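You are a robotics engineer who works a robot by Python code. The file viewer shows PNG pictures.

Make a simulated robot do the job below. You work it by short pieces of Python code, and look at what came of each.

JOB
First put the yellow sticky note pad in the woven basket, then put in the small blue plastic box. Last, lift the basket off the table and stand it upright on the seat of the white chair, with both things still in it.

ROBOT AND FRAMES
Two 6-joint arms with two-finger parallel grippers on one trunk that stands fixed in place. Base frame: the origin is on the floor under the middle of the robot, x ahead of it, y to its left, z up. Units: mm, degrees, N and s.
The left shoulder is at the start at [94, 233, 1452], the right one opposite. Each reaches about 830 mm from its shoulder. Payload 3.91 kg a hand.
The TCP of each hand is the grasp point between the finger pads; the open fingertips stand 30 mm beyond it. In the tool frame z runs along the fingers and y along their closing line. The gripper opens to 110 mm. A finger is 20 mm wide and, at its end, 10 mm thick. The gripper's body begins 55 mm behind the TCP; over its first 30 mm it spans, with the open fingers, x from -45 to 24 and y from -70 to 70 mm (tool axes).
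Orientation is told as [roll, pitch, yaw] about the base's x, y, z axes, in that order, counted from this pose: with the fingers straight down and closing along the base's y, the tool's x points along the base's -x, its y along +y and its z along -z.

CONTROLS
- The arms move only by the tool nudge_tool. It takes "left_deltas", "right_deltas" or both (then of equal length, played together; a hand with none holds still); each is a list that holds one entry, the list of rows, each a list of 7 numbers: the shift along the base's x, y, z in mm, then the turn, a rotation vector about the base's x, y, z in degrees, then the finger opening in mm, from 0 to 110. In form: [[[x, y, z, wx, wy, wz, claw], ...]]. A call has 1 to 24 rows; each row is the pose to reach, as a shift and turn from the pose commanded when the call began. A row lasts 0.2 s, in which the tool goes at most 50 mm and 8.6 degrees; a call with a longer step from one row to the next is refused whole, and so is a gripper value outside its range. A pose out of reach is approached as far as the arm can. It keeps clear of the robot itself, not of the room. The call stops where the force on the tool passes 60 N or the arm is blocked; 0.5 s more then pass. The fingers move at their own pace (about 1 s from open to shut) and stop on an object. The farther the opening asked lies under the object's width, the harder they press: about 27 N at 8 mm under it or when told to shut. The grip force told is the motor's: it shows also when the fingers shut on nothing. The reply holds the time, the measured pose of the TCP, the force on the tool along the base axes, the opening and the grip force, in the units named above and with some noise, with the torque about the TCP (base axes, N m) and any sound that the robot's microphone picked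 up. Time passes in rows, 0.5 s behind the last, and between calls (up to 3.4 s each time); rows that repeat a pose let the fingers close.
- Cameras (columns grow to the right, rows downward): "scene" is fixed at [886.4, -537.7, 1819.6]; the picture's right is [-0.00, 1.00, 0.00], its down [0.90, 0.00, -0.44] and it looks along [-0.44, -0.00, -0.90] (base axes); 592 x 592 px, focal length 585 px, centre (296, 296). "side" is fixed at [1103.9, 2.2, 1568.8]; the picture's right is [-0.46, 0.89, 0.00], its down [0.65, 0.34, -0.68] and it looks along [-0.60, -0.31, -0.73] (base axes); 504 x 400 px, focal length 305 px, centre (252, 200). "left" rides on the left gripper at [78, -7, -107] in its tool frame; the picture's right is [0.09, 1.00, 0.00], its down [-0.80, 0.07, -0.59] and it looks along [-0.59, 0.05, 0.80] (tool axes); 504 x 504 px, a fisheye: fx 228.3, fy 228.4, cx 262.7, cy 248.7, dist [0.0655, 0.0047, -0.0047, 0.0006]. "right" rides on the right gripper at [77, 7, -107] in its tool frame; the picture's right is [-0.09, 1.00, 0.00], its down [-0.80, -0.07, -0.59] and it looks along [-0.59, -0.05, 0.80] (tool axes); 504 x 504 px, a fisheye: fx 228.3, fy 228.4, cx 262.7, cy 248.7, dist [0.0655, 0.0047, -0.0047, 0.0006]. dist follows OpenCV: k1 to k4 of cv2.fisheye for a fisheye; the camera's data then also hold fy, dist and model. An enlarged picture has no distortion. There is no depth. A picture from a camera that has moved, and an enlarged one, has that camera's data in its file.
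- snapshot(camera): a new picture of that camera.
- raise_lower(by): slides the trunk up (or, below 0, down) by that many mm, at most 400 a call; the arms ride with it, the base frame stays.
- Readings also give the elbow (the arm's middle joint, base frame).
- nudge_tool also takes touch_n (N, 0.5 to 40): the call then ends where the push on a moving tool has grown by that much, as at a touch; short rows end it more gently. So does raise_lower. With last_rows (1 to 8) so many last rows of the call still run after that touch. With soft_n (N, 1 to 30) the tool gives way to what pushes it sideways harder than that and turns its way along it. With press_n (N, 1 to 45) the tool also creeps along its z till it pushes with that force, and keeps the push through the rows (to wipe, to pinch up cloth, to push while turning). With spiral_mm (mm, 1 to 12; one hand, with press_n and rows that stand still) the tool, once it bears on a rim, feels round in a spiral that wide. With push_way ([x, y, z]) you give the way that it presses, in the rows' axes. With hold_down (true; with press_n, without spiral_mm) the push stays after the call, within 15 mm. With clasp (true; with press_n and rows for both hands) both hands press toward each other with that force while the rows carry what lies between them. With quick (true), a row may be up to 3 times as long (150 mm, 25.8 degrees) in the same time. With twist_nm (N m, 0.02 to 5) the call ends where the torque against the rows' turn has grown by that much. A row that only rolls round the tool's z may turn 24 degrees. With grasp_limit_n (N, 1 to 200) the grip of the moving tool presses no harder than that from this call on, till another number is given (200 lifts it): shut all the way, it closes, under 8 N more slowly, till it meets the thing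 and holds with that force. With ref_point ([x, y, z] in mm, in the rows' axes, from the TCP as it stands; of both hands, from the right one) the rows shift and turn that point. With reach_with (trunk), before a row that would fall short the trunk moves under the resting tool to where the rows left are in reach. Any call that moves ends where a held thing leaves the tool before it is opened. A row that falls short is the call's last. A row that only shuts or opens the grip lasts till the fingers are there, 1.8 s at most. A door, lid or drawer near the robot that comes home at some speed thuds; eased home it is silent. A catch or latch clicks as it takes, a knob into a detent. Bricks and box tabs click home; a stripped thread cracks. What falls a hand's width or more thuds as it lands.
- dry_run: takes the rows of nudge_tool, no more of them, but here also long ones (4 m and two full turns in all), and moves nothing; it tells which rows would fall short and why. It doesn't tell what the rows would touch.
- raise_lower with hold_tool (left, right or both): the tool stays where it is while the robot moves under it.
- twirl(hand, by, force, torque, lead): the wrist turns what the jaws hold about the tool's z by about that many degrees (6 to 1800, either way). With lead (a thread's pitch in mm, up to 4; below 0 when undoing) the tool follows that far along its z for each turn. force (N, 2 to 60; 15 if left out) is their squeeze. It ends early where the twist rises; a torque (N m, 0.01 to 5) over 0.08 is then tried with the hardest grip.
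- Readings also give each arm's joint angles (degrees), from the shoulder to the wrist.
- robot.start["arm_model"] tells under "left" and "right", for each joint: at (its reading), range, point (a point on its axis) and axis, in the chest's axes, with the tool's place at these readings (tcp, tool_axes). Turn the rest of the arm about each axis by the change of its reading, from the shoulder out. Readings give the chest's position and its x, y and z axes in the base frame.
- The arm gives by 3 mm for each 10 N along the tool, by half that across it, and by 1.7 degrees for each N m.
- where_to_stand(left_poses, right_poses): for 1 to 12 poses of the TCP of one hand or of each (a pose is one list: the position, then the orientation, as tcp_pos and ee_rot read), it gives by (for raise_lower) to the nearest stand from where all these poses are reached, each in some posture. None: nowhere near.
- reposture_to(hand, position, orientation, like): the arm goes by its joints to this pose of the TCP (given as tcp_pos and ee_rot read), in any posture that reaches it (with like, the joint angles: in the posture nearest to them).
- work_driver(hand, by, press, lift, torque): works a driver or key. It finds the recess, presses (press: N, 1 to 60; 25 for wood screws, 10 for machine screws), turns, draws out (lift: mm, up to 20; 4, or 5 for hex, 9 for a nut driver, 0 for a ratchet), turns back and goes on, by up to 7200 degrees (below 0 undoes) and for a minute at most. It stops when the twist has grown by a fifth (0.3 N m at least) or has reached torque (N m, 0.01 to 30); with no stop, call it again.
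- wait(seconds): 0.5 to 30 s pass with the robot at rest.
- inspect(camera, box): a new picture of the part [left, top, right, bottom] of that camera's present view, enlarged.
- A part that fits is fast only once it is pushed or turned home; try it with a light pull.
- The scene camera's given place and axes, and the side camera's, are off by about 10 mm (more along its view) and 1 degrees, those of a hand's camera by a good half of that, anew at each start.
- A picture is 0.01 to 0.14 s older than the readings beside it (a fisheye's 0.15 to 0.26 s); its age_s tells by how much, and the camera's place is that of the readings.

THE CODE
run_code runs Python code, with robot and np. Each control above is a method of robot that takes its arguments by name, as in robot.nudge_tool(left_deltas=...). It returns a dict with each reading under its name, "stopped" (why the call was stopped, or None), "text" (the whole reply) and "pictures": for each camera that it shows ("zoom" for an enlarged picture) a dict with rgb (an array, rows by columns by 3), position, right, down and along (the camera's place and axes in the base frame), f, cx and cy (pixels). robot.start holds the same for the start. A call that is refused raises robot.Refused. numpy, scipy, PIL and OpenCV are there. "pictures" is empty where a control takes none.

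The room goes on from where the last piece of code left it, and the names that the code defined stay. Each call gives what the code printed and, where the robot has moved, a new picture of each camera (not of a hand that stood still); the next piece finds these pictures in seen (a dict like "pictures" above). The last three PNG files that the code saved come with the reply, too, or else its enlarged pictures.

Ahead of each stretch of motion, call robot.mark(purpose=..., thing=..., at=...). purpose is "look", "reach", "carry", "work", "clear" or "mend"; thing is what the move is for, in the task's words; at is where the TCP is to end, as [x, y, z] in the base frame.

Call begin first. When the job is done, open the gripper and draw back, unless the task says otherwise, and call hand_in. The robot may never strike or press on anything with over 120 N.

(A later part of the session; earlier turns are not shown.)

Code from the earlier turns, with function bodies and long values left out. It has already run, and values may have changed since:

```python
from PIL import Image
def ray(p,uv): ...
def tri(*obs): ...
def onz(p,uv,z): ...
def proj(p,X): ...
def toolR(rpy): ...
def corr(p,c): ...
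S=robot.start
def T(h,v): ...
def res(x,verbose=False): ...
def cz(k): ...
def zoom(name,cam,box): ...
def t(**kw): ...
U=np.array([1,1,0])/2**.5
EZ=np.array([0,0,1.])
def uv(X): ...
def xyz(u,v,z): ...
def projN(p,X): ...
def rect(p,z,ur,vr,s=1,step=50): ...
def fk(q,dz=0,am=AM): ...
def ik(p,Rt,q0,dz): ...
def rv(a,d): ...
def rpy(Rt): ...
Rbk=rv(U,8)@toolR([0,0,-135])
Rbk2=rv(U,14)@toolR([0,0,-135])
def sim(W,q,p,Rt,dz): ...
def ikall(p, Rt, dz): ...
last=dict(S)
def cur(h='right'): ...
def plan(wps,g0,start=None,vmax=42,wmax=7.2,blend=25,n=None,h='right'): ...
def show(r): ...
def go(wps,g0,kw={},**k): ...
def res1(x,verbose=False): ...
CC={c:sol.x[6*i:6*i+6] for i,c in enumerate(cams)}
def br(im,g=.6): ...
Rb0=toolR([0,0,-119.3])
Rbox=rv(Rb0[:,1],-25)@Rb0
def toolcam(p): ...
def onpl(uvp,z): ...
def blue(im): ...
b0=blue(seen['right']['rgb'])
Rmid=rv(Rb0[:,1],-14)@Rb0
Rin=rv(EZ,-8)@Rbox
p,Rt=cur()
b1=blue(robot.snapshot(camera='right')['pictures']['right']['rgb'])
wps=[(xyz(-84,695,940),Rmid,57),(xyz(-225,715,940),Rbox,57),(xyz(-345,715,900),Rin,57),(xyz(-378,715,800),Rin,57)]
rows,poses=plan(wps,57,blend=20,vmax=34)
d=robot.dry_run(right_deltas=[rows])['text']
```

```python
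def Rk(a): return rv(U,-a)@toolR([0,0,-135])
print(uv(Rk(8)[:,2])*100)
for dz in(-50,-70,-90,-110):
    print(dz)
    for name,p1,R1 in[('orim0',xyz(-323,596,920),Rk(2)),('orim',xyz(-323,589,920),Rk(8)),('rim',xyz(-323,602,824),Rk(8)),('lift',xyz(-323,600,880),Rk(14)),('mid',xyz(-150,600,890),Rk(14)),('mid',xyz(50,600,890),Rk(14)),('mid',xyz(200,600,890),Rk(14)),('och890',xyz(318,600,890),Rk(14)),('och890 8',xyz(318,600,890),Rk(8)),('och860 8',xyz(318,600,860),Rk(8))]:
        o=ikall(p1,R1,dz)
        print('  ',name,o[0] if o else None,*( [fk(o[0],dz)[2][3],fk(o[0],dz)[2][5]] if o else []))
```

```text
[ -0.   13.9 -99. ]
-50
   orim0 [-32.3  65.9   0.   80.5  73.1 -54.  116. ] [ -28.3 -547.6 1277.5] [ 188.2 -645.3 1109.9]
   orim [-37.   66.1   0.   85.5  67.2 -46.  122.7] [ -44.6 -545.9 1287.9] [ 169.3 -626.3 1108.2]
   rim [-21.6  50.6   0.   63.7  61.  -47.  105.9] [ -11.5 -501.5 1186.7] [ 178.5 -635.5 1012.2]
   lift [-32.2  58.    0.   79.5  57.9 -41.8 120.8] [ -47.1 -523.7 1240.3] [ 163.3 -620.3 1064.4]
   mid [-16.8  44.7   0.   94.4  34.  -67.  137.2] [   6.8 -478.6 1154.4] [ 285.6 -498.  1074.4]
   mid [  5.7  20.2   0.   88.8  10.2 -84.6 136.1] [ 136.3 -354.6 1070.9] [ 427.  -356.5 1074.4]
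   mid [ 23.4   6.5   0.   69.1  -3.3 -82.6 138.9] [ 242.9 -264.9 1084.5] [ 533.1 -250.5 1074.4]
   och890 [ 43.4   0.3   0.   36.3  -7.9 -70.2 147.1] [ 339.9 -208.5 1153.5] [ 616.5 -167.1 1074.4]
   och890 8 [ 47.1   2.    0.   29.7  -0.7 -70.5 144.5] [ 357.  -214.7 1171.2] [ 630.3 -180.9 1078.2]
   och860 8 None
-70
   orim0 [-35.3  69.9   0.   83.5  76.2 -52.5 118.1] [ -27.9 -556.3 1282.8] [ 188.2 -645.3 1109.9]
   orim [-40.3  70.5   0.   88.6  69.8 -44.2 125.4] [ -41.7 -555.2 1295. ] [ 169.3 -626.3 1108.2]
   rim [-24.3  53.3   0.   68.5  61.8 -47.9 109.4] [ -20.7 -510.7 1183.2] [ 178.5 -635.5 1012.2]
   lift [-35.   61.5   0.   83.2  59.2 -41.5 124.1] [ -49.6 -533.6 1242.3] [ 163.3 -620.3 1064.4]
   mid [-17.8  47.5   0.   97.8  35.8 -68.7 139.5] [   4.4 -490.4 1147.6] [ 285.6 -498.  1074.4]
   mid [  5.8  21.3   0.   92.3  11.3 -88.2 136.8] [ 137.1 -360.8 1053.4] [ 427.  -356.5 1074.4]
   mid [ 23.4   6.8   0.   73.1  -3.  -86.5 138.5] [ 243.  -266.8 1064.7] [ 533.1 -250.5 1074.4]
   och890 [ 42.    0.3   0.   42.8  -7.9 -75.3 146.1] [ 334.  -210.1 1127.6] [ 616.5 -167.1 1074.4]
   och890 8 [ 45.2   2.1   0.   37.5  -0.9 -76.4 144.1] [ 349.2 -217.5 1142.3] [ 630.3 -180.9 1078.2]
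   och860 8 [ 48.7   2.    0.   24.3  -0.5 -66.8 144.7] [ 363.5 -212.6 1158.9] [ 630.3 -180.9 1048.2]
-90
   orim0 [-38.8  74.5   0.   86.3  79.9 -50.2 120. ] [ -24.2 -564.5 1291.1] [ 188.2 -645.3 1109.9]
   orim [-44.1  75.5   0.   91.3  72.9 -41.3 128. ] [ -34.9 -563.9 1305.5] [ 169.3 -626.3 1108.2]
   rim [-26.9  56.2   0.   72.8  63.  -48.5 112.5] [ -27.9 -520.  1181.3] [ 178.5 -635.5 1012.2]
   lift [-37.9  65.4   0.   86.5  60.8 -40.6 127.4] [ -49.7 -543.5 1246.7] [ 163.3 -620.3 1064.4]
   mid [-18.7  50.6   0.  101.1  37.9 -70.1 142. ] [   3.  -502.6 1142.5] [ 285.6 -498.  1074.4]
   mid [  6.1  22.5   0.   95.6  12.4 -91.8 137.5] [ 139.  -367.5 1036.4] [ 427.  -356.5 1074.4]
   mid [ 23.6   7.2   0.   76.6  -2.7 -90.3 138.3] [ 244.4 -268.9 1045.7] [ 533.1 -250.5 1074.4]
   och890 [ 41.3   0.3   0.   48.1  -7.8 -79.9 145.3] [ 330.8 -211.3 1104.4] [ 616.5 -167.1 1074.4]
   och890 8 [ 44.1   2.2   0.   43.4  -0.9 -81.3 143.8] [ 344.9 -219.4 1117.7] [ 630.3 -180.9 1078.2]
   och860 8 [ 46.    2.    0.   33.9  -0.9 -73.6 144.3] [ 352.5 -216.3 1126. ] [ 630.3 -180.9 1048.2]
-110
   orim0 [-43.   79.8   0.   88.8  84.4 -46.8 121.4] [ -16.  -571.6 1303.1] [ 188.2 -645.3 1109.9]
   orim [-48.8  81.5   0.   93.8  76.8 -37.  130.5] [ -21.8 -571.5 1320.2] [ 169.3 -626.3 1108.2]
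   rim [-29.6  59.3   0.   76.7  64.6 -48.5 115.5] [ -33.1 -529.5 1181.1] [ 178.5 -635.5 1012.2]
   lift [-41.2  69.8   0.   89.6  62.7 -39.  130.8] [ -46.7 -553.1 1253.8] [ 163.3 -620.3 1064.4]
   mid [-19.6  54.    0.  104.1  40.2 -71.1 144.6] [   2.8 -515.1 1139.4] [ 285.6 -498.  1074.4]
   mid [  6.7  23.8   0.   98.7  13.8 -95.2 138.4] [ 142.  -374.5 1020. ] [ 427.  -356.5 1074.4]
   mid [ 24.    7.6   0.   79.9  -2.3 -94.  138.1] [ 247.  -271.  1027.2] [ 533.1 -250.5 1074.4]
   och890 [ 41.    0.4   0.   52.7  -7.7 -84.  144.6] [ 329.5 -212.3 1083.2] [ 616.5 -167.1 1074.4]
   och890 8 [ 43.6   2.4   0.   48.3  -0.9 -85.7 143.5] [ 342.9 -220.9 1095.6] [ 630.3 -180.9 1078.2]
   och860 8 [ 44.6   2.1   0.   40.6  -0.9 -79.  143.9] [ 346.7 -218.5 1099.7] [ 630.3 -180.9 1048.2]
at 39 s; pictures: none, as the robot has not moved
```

```python
p,Rt=cur()
robot.mark(purpose='clear',thing='small blue plastic box',at=(p+125*EZ).tolist())
show(robot.raise_lower(by=125))
wps=[(xyz(-358,675,928),rv(Rb0[:,1],-16)@toolR([0,0,-130]),66),(xyz(-322,590,924),Rk(8),56)]
rows,poses=plan(wps,76,blend=15,vmax=36)
for p,Rt in poses: print(uv(p),uv(p+Rt@np.array([0,-40,30])))
d=robot.dry_run(right_deltas=[rows])['text'];print(d)
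if d.startswith('every row'):
    robot.mark(purpose='reach',thing='woven basket',at=xyz(-322,602,824).tolist())
    show(robot.nudge_tool(right_deltas=[rows]))
    zoom('p1','right',[140,40,390,290]);zoom('p2','side',[145,70,255,180]);zoom('p3','scene',[150,120,330,300])
```

```text
t 41.2 stopped None uv [-381.1  716.2  906.4]
right_tcp_pos: [237.0, -775.9, 906.4]
right_ee_rot: [0.2, -25.3, -127.1]
right_ft_force: [-0.4, 0.6, -0.4]
right_torque: [0.0, 0.0, -0.01]
right_grip_width: 75.8
right_gripper_force: 0.2
right_joint angles: [-5.3, 59.6, 0.0, 53.2, 41.0, -70.7, 101.6]
right_elbow: [79.7, -538.8, 1196.7]
trunk travel left (down, up): [-870.0, 70.0]
chest position: [4.2, -4.4, 1374.1]
[-375.2  705.8  911.8] [-391.9  668.1  883.6]
[-363.7  684.8  922. ] [-377.1  647.2  891.9]
[-350.2  656.3  926.8] [-359.4  619.2  894.7]
[-337.3  626.2  925.7] [-342.5  589.7  891.9]
[-327.1  602.1  924.6] [-328.8  566.3  889.7]
[-322.  590.  924.] [-322.   554.6  888.7]
every row is in reach
t 42.8 stopped None uv [-319.   588.5  924. ]
right_tcp_pos: [190.6, -641.7, 924.0]
right_ee_rot: [8.2, 0.3, -135.2]
right_ft_force: [0.1, -0.2, 0.9]
right_torque: [0.02, 0.01, 0.02]
right_grip_width: 58.0
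right_gripper_force: 0.2
right_joint angles: [-42.4, 72.5, 0.0, 91.2, 69.7, -42.5, 128.6]
right_elbow: [-40.2, -560.3, 1307.8]
right joints allow a turn about the tool's z of: [40.0, -300.0]
trunk travel left (down, up): [-870.0, 70.0]
chest position: [4.3, -3.8, 1375.4]
at 43 s; pictures: scene, right, left, side, p1.png, p2.png, p3.png
```

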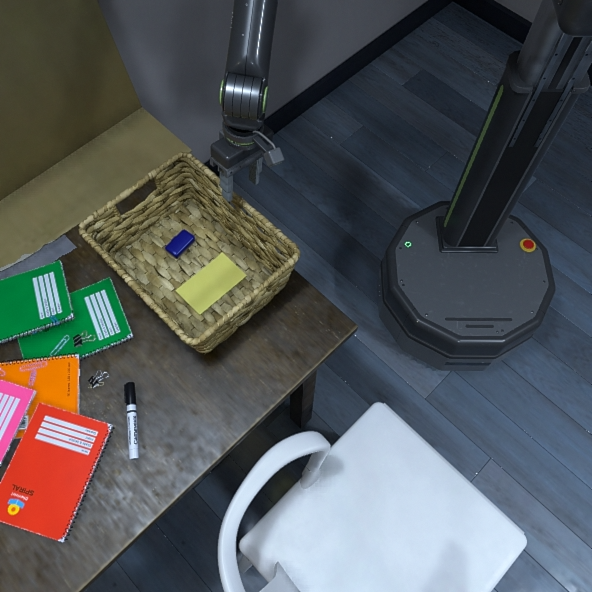

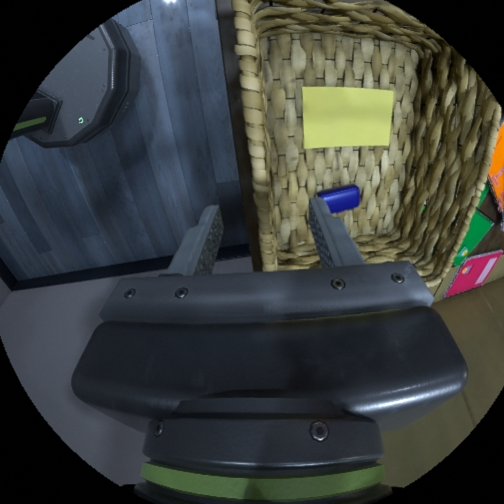

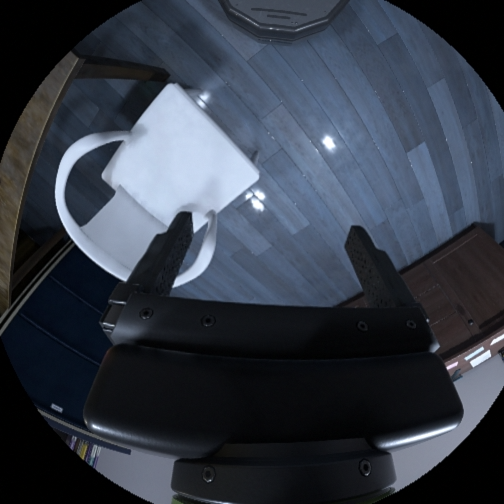

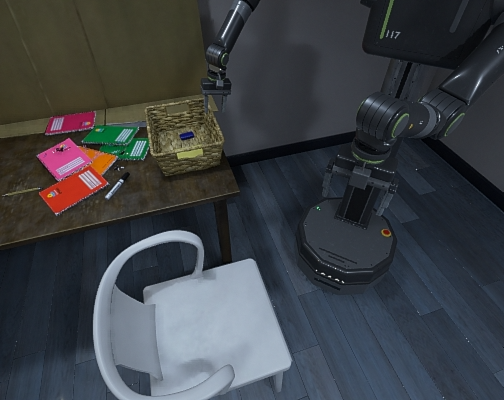

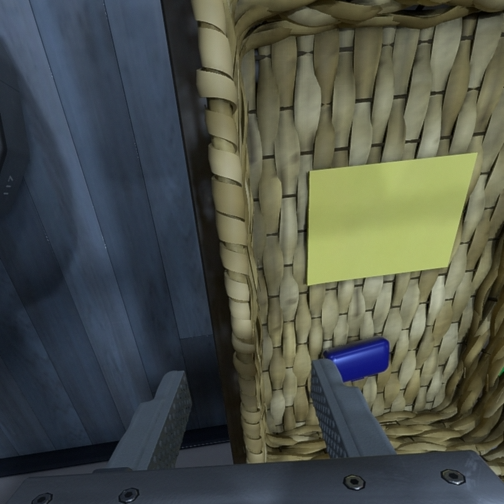

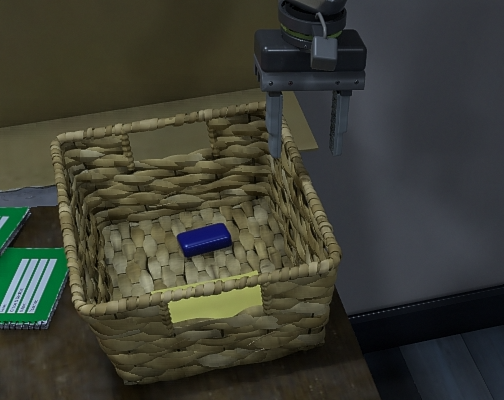

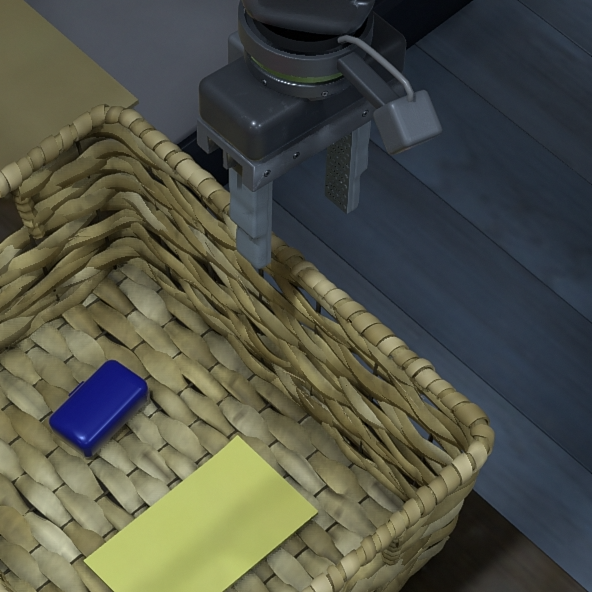

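```python
print([uv(onz(cz('p1'),q,865)) for q in [(215,50),(231,230),(244,350)]])
Bref=robot.snapshot(camera='scene')['pictures']['scene']
go([(xyz(-321,602.5,826),Rk(8),56)],56,vmax=25)
if not last['stopped'] and np.linalg.norm(last['right_ft_force'])<3:
    show(robot.nudge_tool(right_deltas=[[[0,0,0,0,0,0,0]]],grasp_limit_n=200))
zoom('p1','right',[140,60,390,310]);zoom('p2','side',[135,80,245,180]);
```

```text
[array([-200.6,  596.9,  865. ]), array([-256.2,  596. ,  865. ]), array([-314.9,  596.4,  865. ])]
t 44.4 stopped None uv [-322.2  603.6  826.4]
right_tcp_pos: [199.0, -654.6, 826.4]
right_ee_rot: [7.9, 0.0, -134.7]
right_ft_force: [-0.2, 0.0, 0.1]
right_torque: [-0.01, 0.01, 0.0]
right_grip_width: 54.9
right_gripper_force: 0.0
right_joint angles: [-25.8, 54.2, 0.0, 70.8, 61.9, -47.8, 110.8]
right_elbow: [-26.6, -512.2, 1190.5]
right joints allow a turn about the tool's z of: [60.0, -280.0]
trunk travel left (down, up): [-870.0, 70.0]
chest position: [4.6, -3.9, 1375.4]
t 45.7 stopped None uv [-323.7  603.7  830.2]
right_tcp_pos: [198.0, -655.8, 830.2]
right_ee_rot: [9.9, 0.1, -134.8]
right_ft_force: [-0.6, 0.1, 3.5]
right_mean force: [0.01, -0.03, 1.42]
right_torque: [-0.9, -0.81, -0.07]
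right_grip_width: 12.3
right_gripper_force: 27.1
right_joint angles: [-26.7, 54.3, 0.0, 72.0, 60.6, -45.7, 112.4]
right_elbow: [-33.3, -512.2, 1189.9]
right joints allow a turn about the tool's z of: [60.0, -280.0]
trunk travel left (down, up): [-870.0, 70.0]
chest position: [3.9, -3.8, 1374.5]
at 46 s; pictures: scene, right, side, p1.png, p2.png
```

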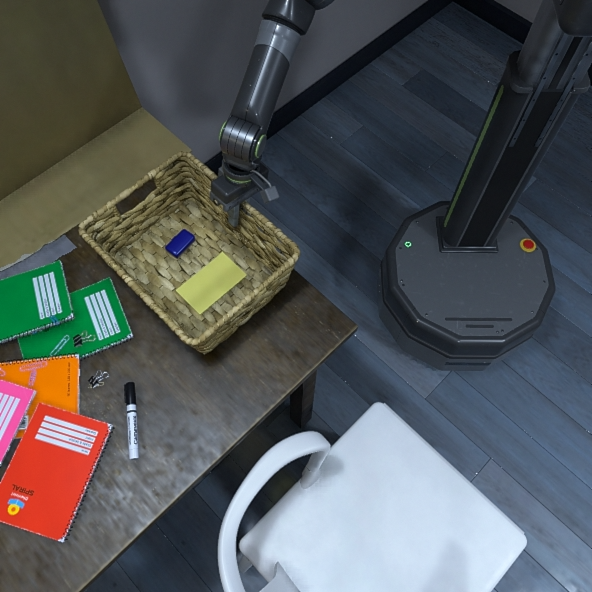

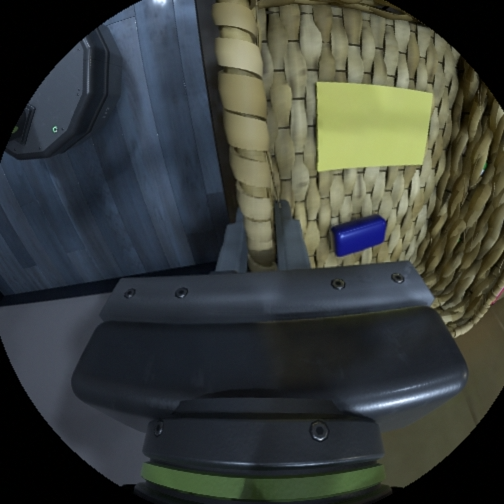

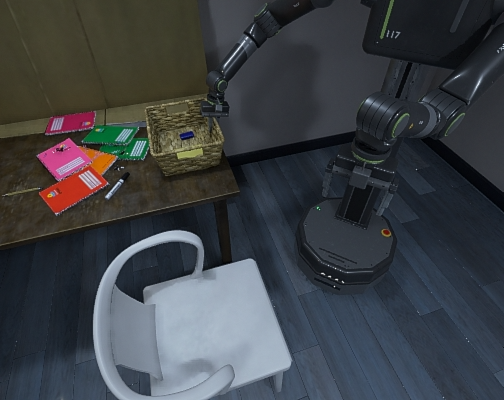

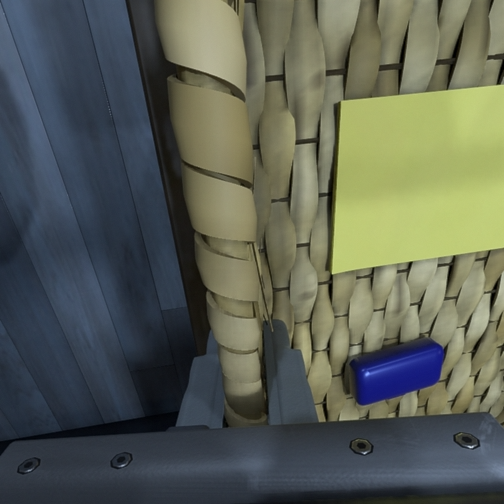

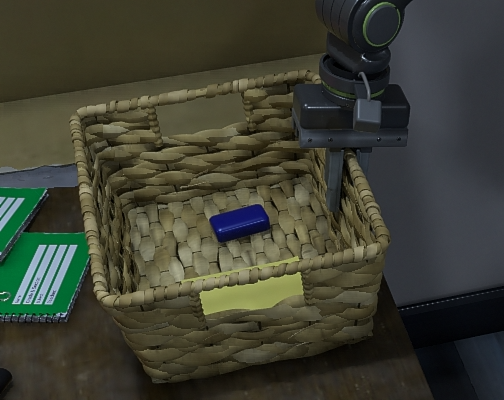

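```python
robot.mark(purpose='carry',thing='woven basket',at=xyz(318,604,492).tolist())
rows=[np.r_[0,0,55*s,-5*a*U,0].tolist() for s,a in((.06,.35),(.2,.7),(.42,1),(.68,1),(.89,1),(1,1))]
show(robot.nudge_tool(right_deltas=[rows]))
zoom('q1','scene',[60,115,310,365]);zoom('q2','side',[130,75,245,175]);
```

```text
t 47.4 stopped None uv [-321.9  602.9  883.5]
right_tcp_pos: [198.7, -653.9, 883.5]
right_ee_rot: [12.2, 0.1, -135.2]
right_ft_force: [-0.4, -0.6, -4.5]
right_torque: [0.38, 0.39, -0.01]
right_grip_width: 12.2
right_gripper_force: 27.6
right_joint angles: [-35.5, 63.1, 0.0, 84.4, 61.1, -43.0, 124.6]
right_elbow: [-48.5, -536.6, 1253.0]
right joints allow a turn about the tool's z of: [40.0, -290.0]
trunk travel left (down, up): [-870.0, 70.0]
chest position: [4.4, -6.0, 1373.5]
at 47 s; pictures: scene, right, side, q1.png, q2.png
```

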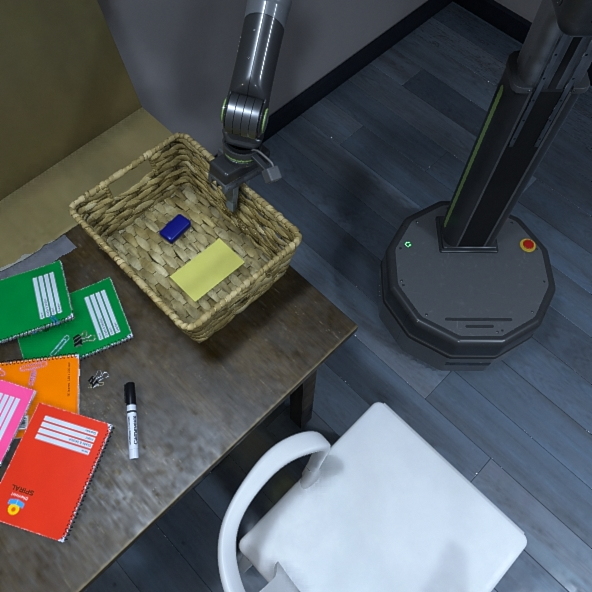

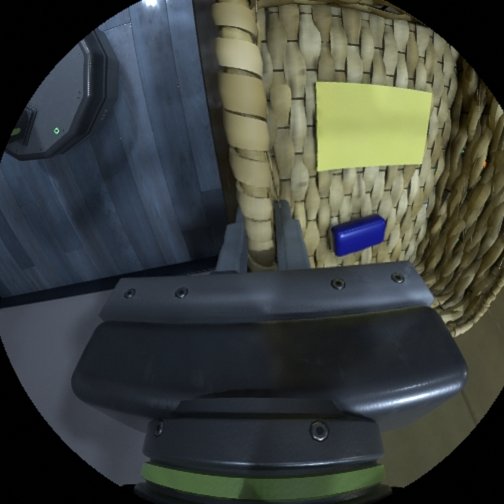

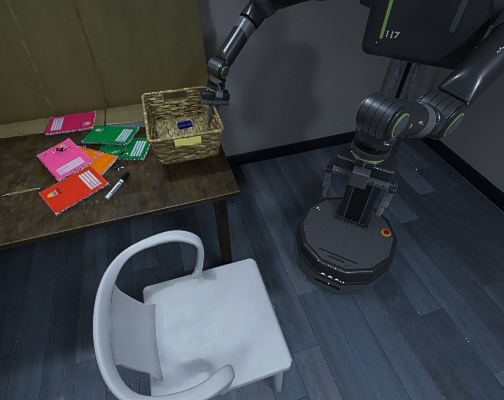

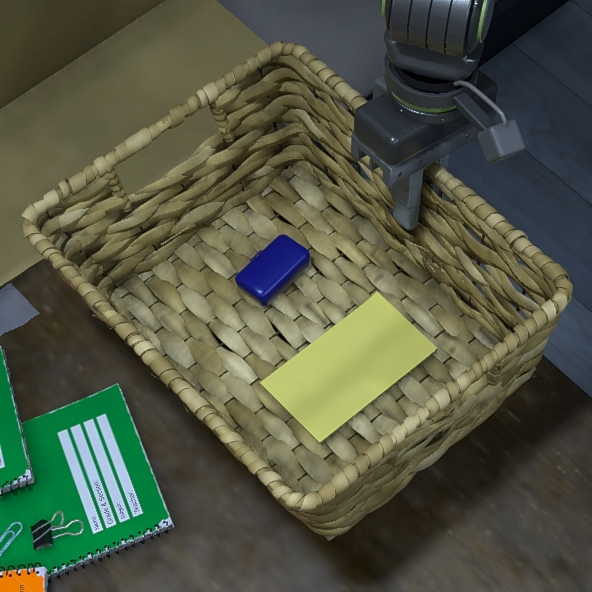

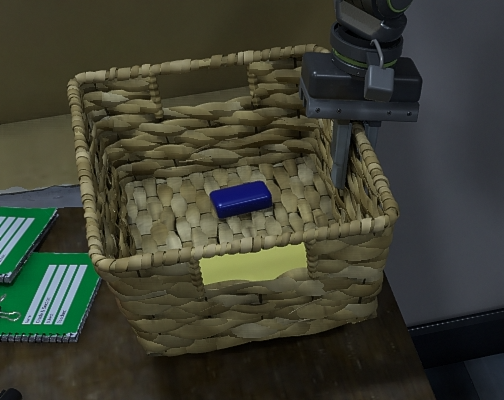

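```python
for a,b,c,d in[((548,280),(391,226),(565,288),(391,216)),((303,491),(118,280),(305,503),(102,266)),((284,46),(322,57),(286,48),(320,49)),((38,221),(88,95),(27,220),(75,81))]:
    A=uv(t(b1=a,b2=b)[0]);B=uv(t(q1=c,q2=d)[0]);print(A,B,B-A)
Image.fromarray(np.hstack([rect(cz('b1'),865,(-530,-100),(530,920),1.5),rect(cz('q1'),922,(-530,-100),(530,920),1.5),rect(cz('q2'),922,(-530,-100),(530,920),1.5)])).save('r3.png')
Image.fromarray(np.hstack([rect(p,401,(0,640),(500,1140)) for p in (cz('c1'),cz('c3'))])).save('r1.png')
p,Rt=cur()
rows,poses=plan([(xyz(318,604,870),rv(U,1)@Rt,0)],0,vmax=34);print(len(rows))
print(robot.dry_run(right_deltas=[rows])['text'])
print(last['left_tcp_pos'])
```

```text
[-155.4  603.   866.2] [-153.8  599.4  922.2] [ 1.5 -3.6 56. ]
[-153.4  857.8  864.4] [-152.6  856.2  925.3] [ 0.8 -1.5 61. ]
[-482.5  602.6  867.7] [-484.3  599.2  922.1] [-1.8 -3.4 54.4]
[-483.8  859.6  865.1] [-484.3  856.6  927.6] [-0.5 -3.  62.5]
21
every row is in reach
[600.2, -11.5, 1093.1]
at 47 s; pictures: scene, side, r3.png, r1.png
```

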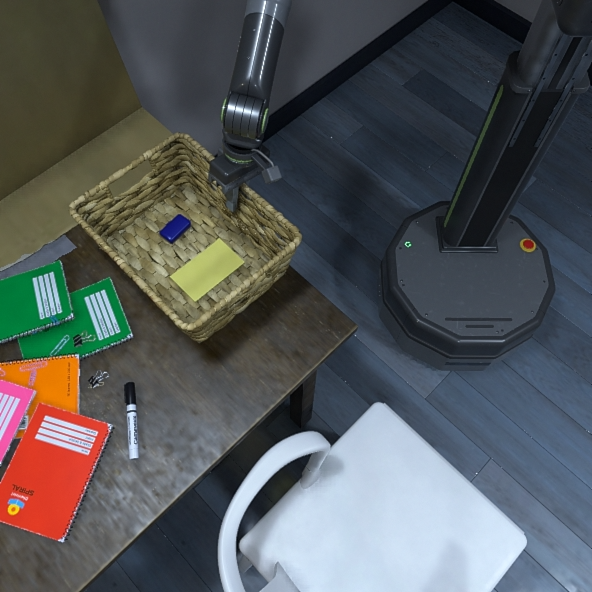

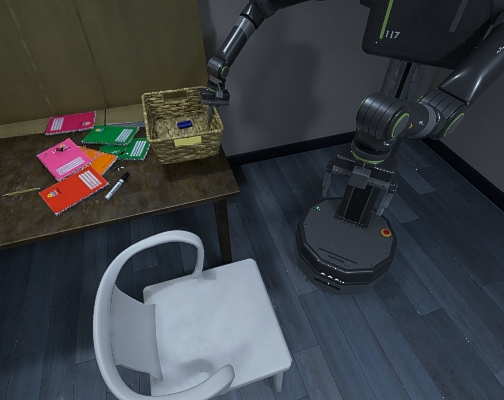

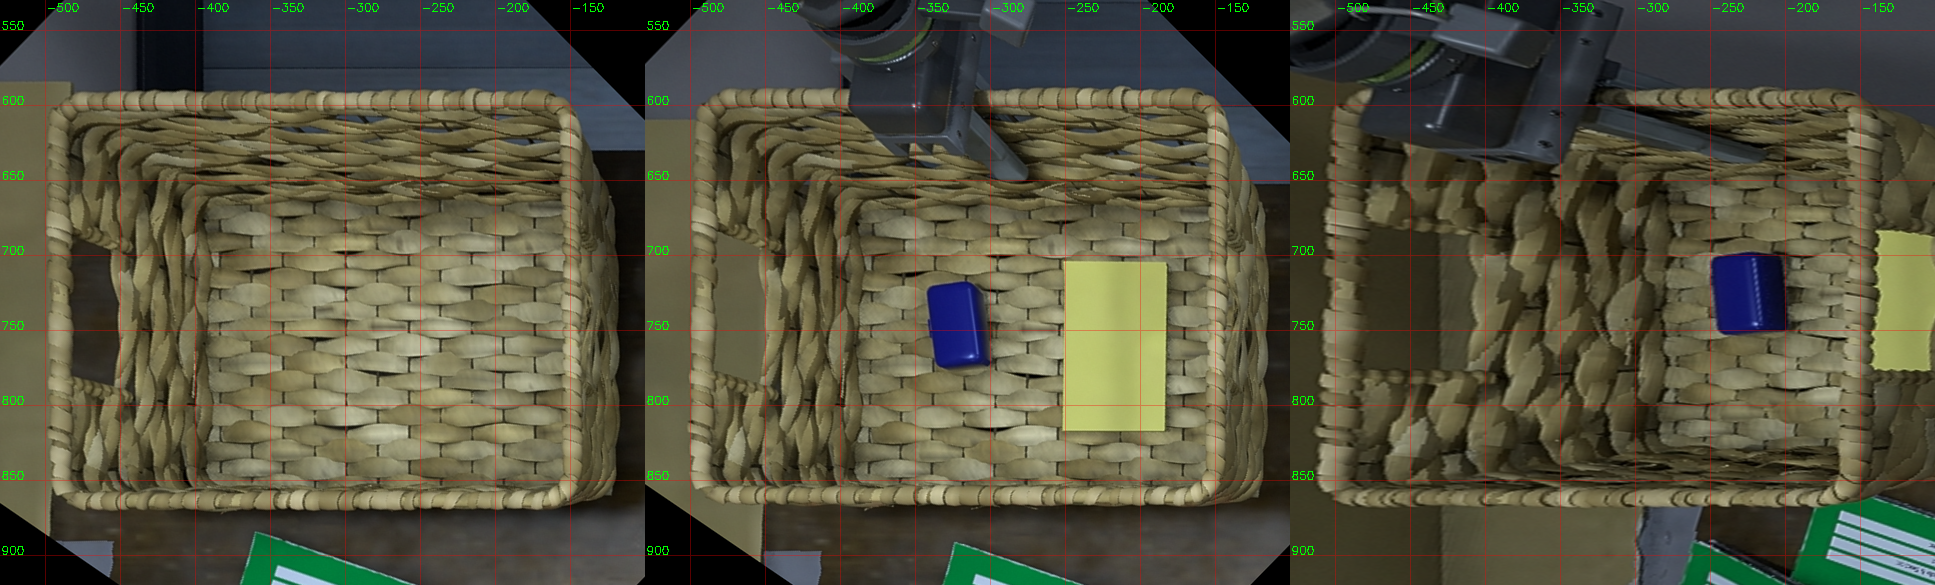

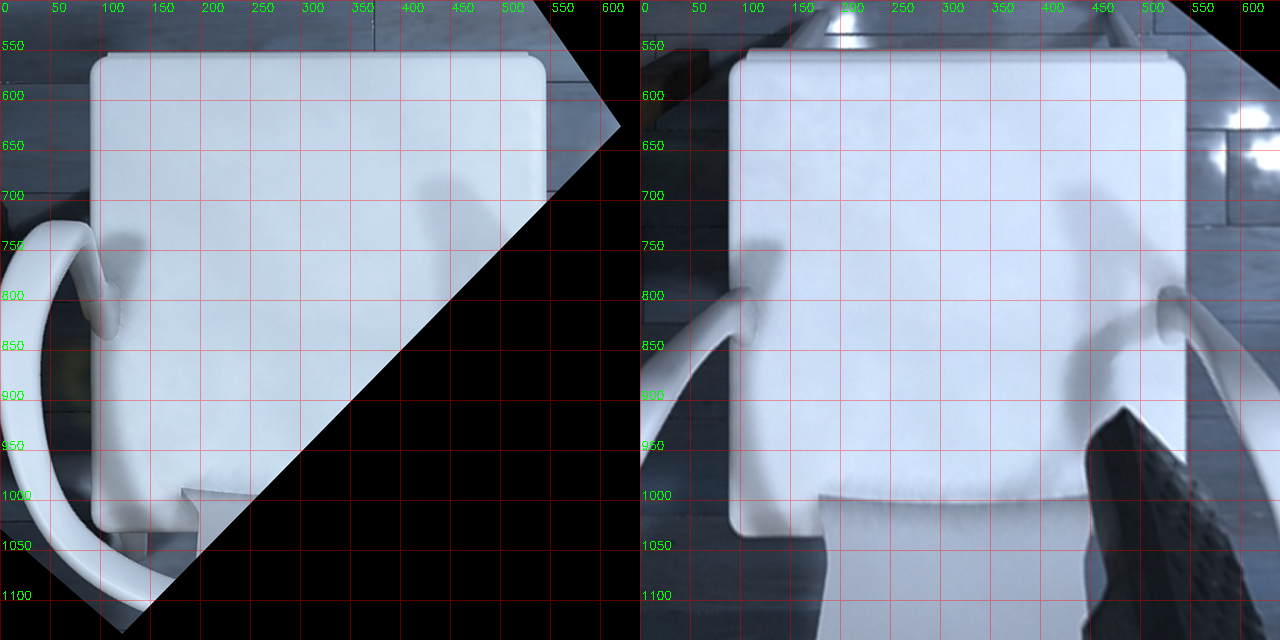

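```python
p,Rt=cur()
rows,poses=plan([(xyz(318,612,880),rv(U,1.3)@Rt,0)],0,vmax=34)
d=robot.dry_run(right_deltas=[rows])['text'];print(d)
if d.startswith('every row'): show(robot.nudge_tool(right_deltas=[rows]))
zoom('s1','side',[130,170,380,370]);zoom('s2','right',[180,50,480,350]);
```

```text
every row is in reach
t 52.1 stopped None uv [319.6 611.8 879.5]
right_tcp_pos: [658.6, -206.6, 879.5]
right_ee_rot: [11.4, 0.1, -134.8]
right_ft_force: [-0.5, -0.5, -5.0]
right_torque: [0.42, 0.34, 0.0]
right_grip_width: 12.2
right_gripper_force: 27.0
right_joint angles: [44.5, 1.7, 0.0, 37.3, -4.3, -73.3, 145.0]
right_elbow: [344.8, -217.1, 1139.1]
right joints allow a turn about the tool's z of: [20.0, -310.0]
trunk travel left (down, up): [-870.0, 70.0]
chest position: [6.3, -1.3, 1375.1]
at 52 s; pictures: scene, right, side, s1.png, s2.png
```

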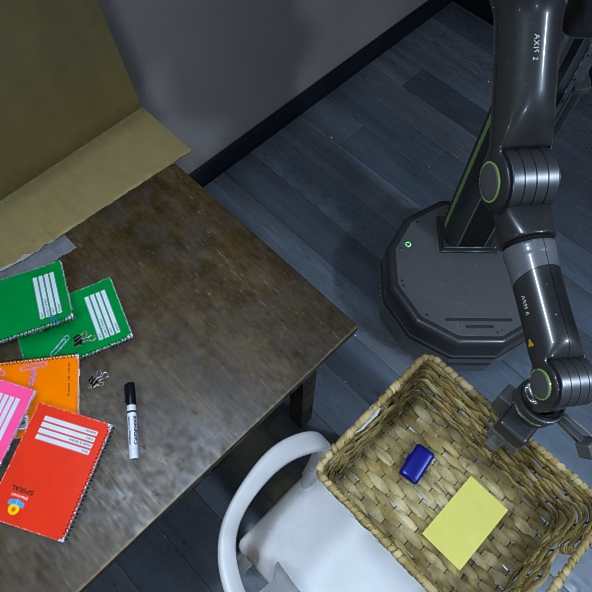

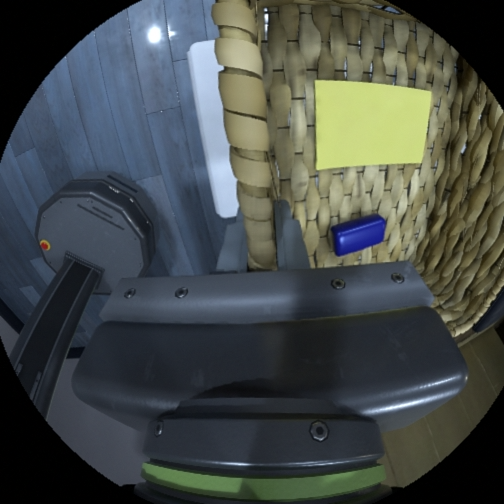

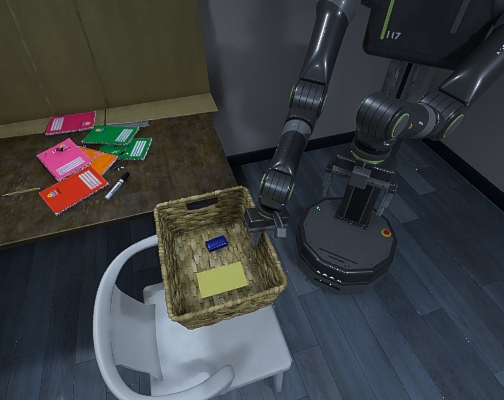

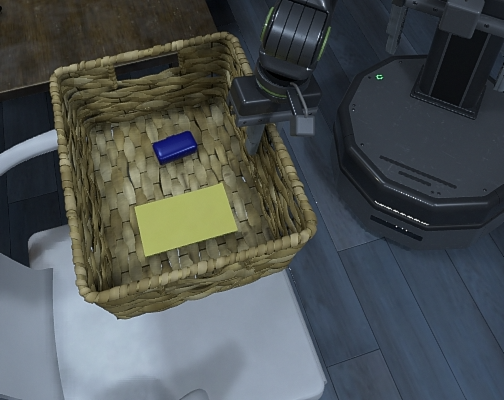

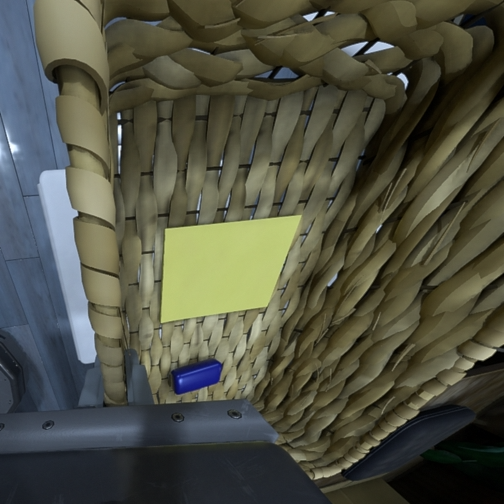

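```python
def snap(c): return corr(robot.snapshot(camera=c)['pictures'][c],CC[c])
zoom('t1','scene',[290,290,592,592])
Image.fromarray(np.hstack([rect(p,918,(0,640),(500,1000)) for p in (cz('t1'),snap('left'),cz('s1'))])).save('r1.png')
Image.fromarray(np.hstack([rect(snap('right'),401,(0,640),(500,1000)),rect(cz('c1'),640,(0,640),(500,1000)),rect(cz('c2'),640,(0,640),(500,1000))])).save('r2.png')
print(last['left_tcp_pos'],last['left_elbow'])
```

```text
[600.1, -11.6, 1093.1] [346.1, 92.9, 1181.8]
at 52 s; pictures: t1.png, r1.png, r2.png
```

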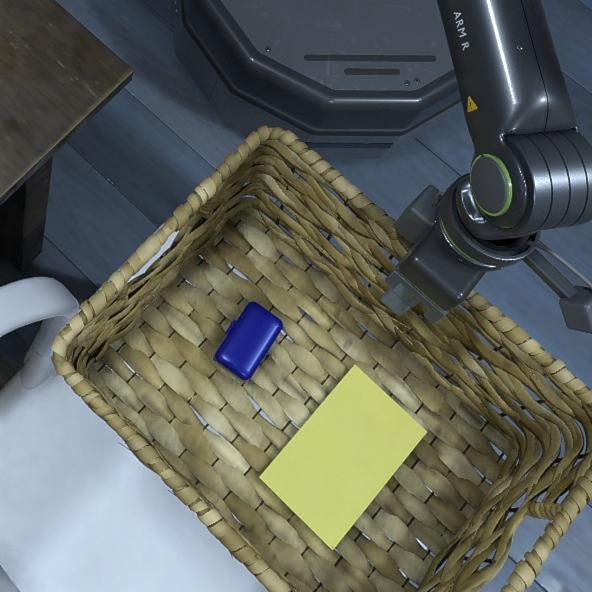

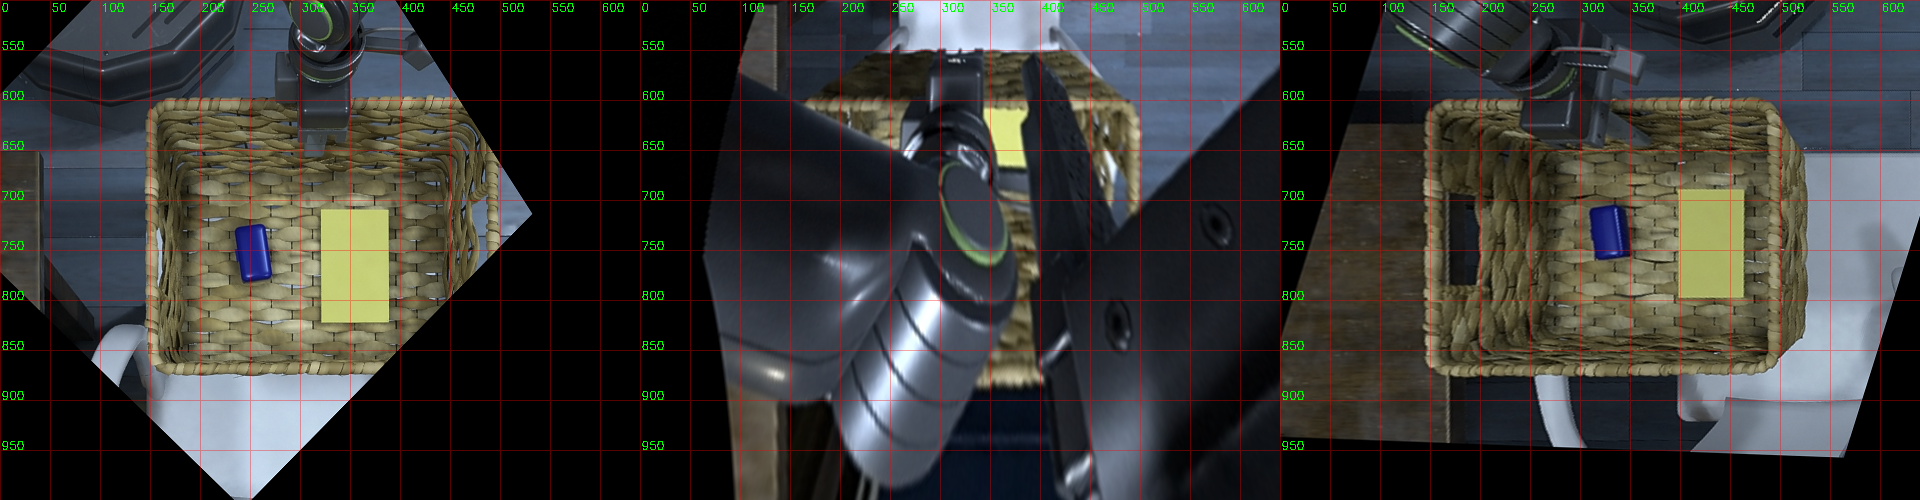

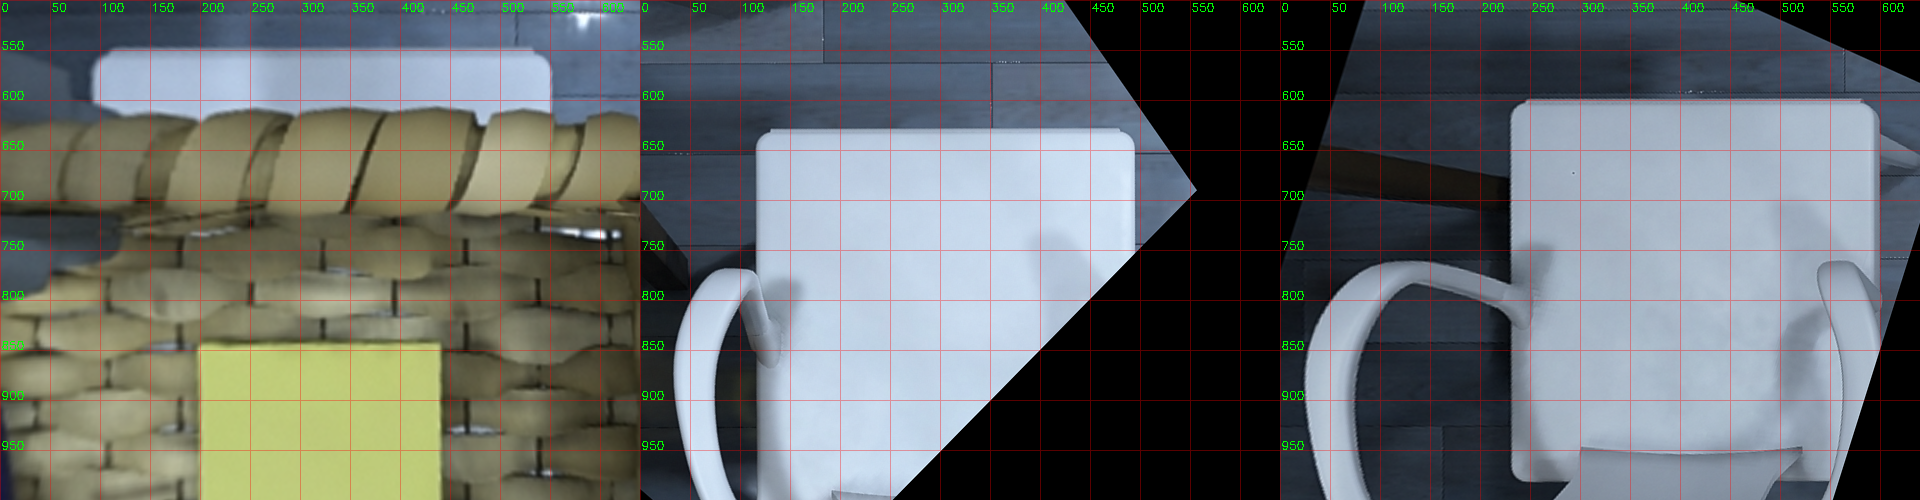

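```python
robot.mark(purpose='carry',thing='woven basket',at=xyz(319,612,490).tolist())
show(robot.raise_lower(by=-362))
if not last['stopped'] and last['right_ft_force'][2]<-3:
    show(robot.raise_lower(by=-40,touch_n=3))
zoom('s1','side',[110,220,310,400]);zoom('t1','scene',[260,332,520,592]);
```

```text
t 58.0 stopped None uv [317.6 610.4 516.1]
right_tcp_pos: [656.2, -207.1, 516.1]
right_ee_rot: [11.4, 0.1, -134.8]
right_ft_force: [1.1, 0.3, -4.7]
right_torque: [0.37, 0.45, 0.02]
right_grip_width: 12.2
right_gripper_force: 26.6
right_joint angles: [44.7, 1.7, 0.0, 36.7, -4.3, -72.9, 145.1]
right_elbow: [347.1, -215.2, 776.9]
trunk travel left (down, up): [-508.0, 432.0]
chest position: [5.3, -0.8, 1013.5]
t 60.1 stopped the force on the tool changed by as much as was asked; the commanded pose is now the measured one uv [319.  610.4 498.3]
right_tcp_pos: [657.2, -206.0, 498.3]
right_ee_rot: [11.3, 0.1, -134.8]
right_ft_force: [-0.3, -1.1, -3.6]
right_torque: [0.45, 0.29, -0.01]
right_grip_width: 12.2
right_gripper_force: 26.9
right_joint angles: [45.0, 1.8, 0.0, 35.7, -4.1, -72.2, 145.1]
right_elbow: [346.9, -217.6, 760.9]
trunk travel left (down, up): [-490.0, 450.0]
chest position: [6.3, -1.3, 995.9]
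stopped: the force on the tool changed by as much as was asked; the commanded pose is now the measured one
at 60 s; pictures: scene, right, left, side, s1.png, t1.png
```

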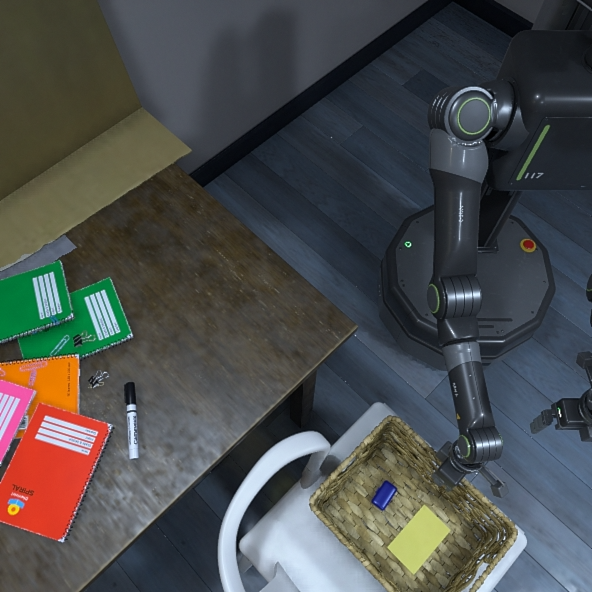

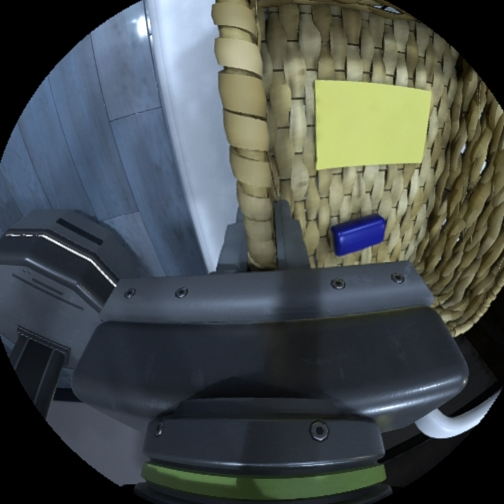

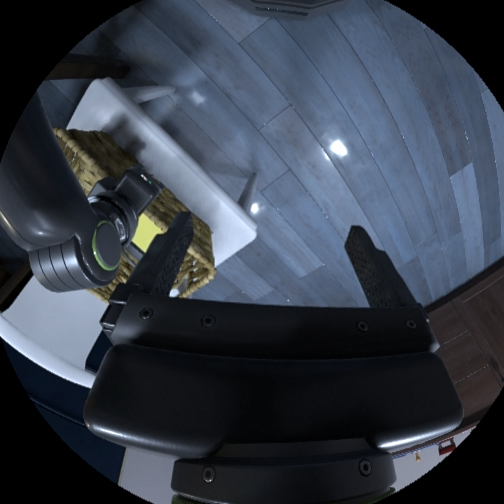

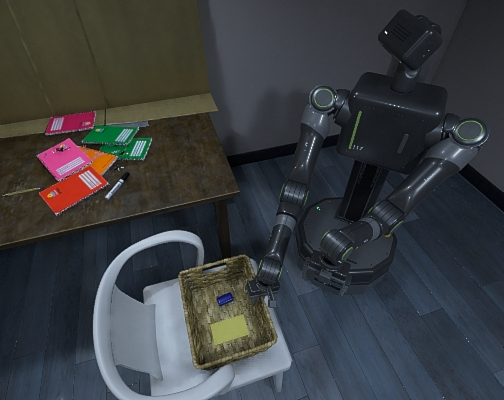

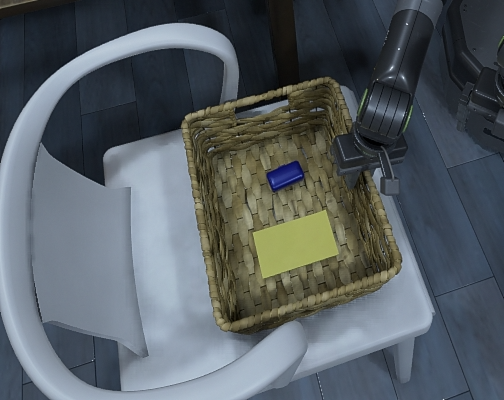

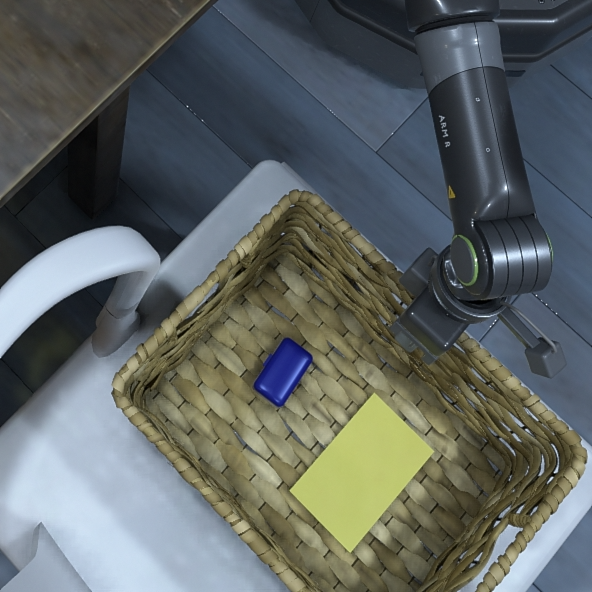

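```python
e=np.r_[0,0,-2.5,0.8*U,0]
show(robot.nudge_tool(right_deltas=[[(e*.5).tolist(),e.tolist()]]))
print(uv(np.array(last['right_torque']))*100)
zoom('u1','left',[50,70,270,290]);
```

```text
t 60.8 stopped None uv [319.2 610.5 498.4]
right_tcp_pos: [657.4, -206.0, 498.4]
right_ee_rot: [10.9, 0.1, -134.9]
right_ft_force: [-1.9, -1.4, 1.1]
right_torque: [0.31, 0.33, -0.02]
right_grip_width: 12.2
right_gripper_force: 26.8
right_joint angles: [45.5, 1.9, 0.0, 34.8, -3.6, -72.0, 145.0]
right_elbow: [352.0, -216.2, 762.8]
right joints allow a turn about the tool's z of: [20.0, -310.0]
trunk travel left (down, up): [-490.0, 450.0]
chest position: [6.0, -1.2, 996.0]
[45.3 -1.4 -2. ]
at 61 s; pictures: scene, side, u1.png
```

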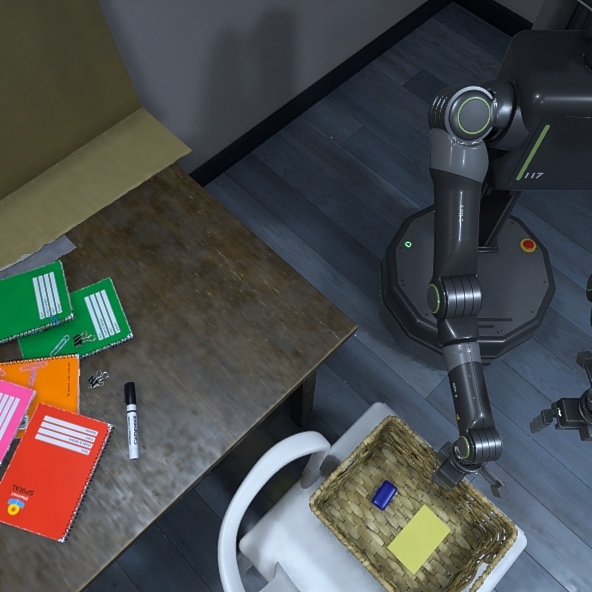

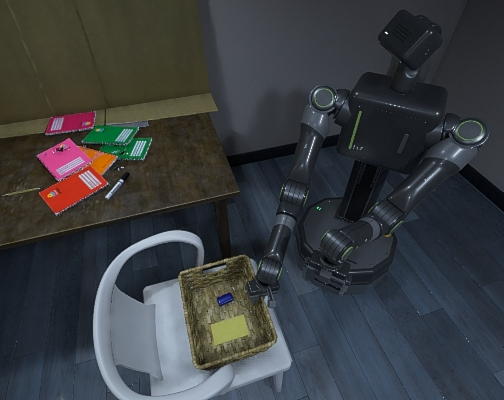

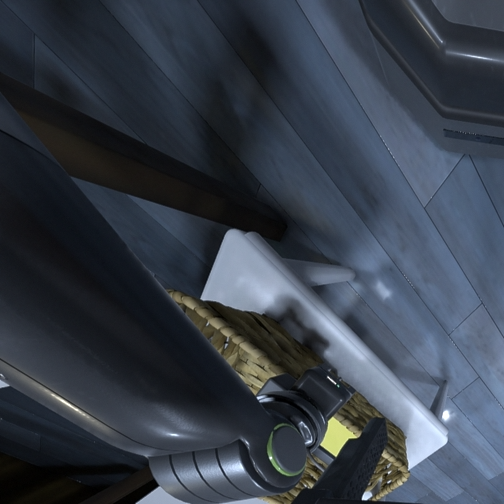

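```python
rows=[np.r_[0,0,0,0.35*i*U,0].tolist() for i in range(1,10)]
show(robot.nudge_tool(right_deltas=[rows],ref_point=xyz(0,15,-88).tolist(),twist_nm=0.3))
print(uv(np.array(last['right_torque']))*100)
```

```text
t 62.3 stopped stopped in row 5 (right hand): the torque grew by the amount asked; the commanded pose is now the measured one uv [319.8 612.4 498.2]
right_tcp_pos: [659.1, -206.9, 498.2]
right_ee_rot: [10.8, 0.1, -135.0]
right_ft_force: [-0.1, 0.2, -2.9]
right_torque: [0.29, 0.27, 0.04]
right_grip_width: 12.2
right_gripper_force: 27.1
right_joint angles: [46.1, 2.1, 0.0, 33.6, -3.2, -71.6, 145.1]
right_elbow: [351.6, -216.5, 765.4]
right joints allow a turn about the tool's z of: [20.0, -310.0]
trunk travel left (down, up): [-491.0, 449.0]
chest position: [6.5, -1.1, 995.8]
stopped in row 5 (right hand): the torque grew by the amount asked; the commanded pose is now the measured one
[39.6  1.4  4. ]
at 62 s; pictures: scene, side
```

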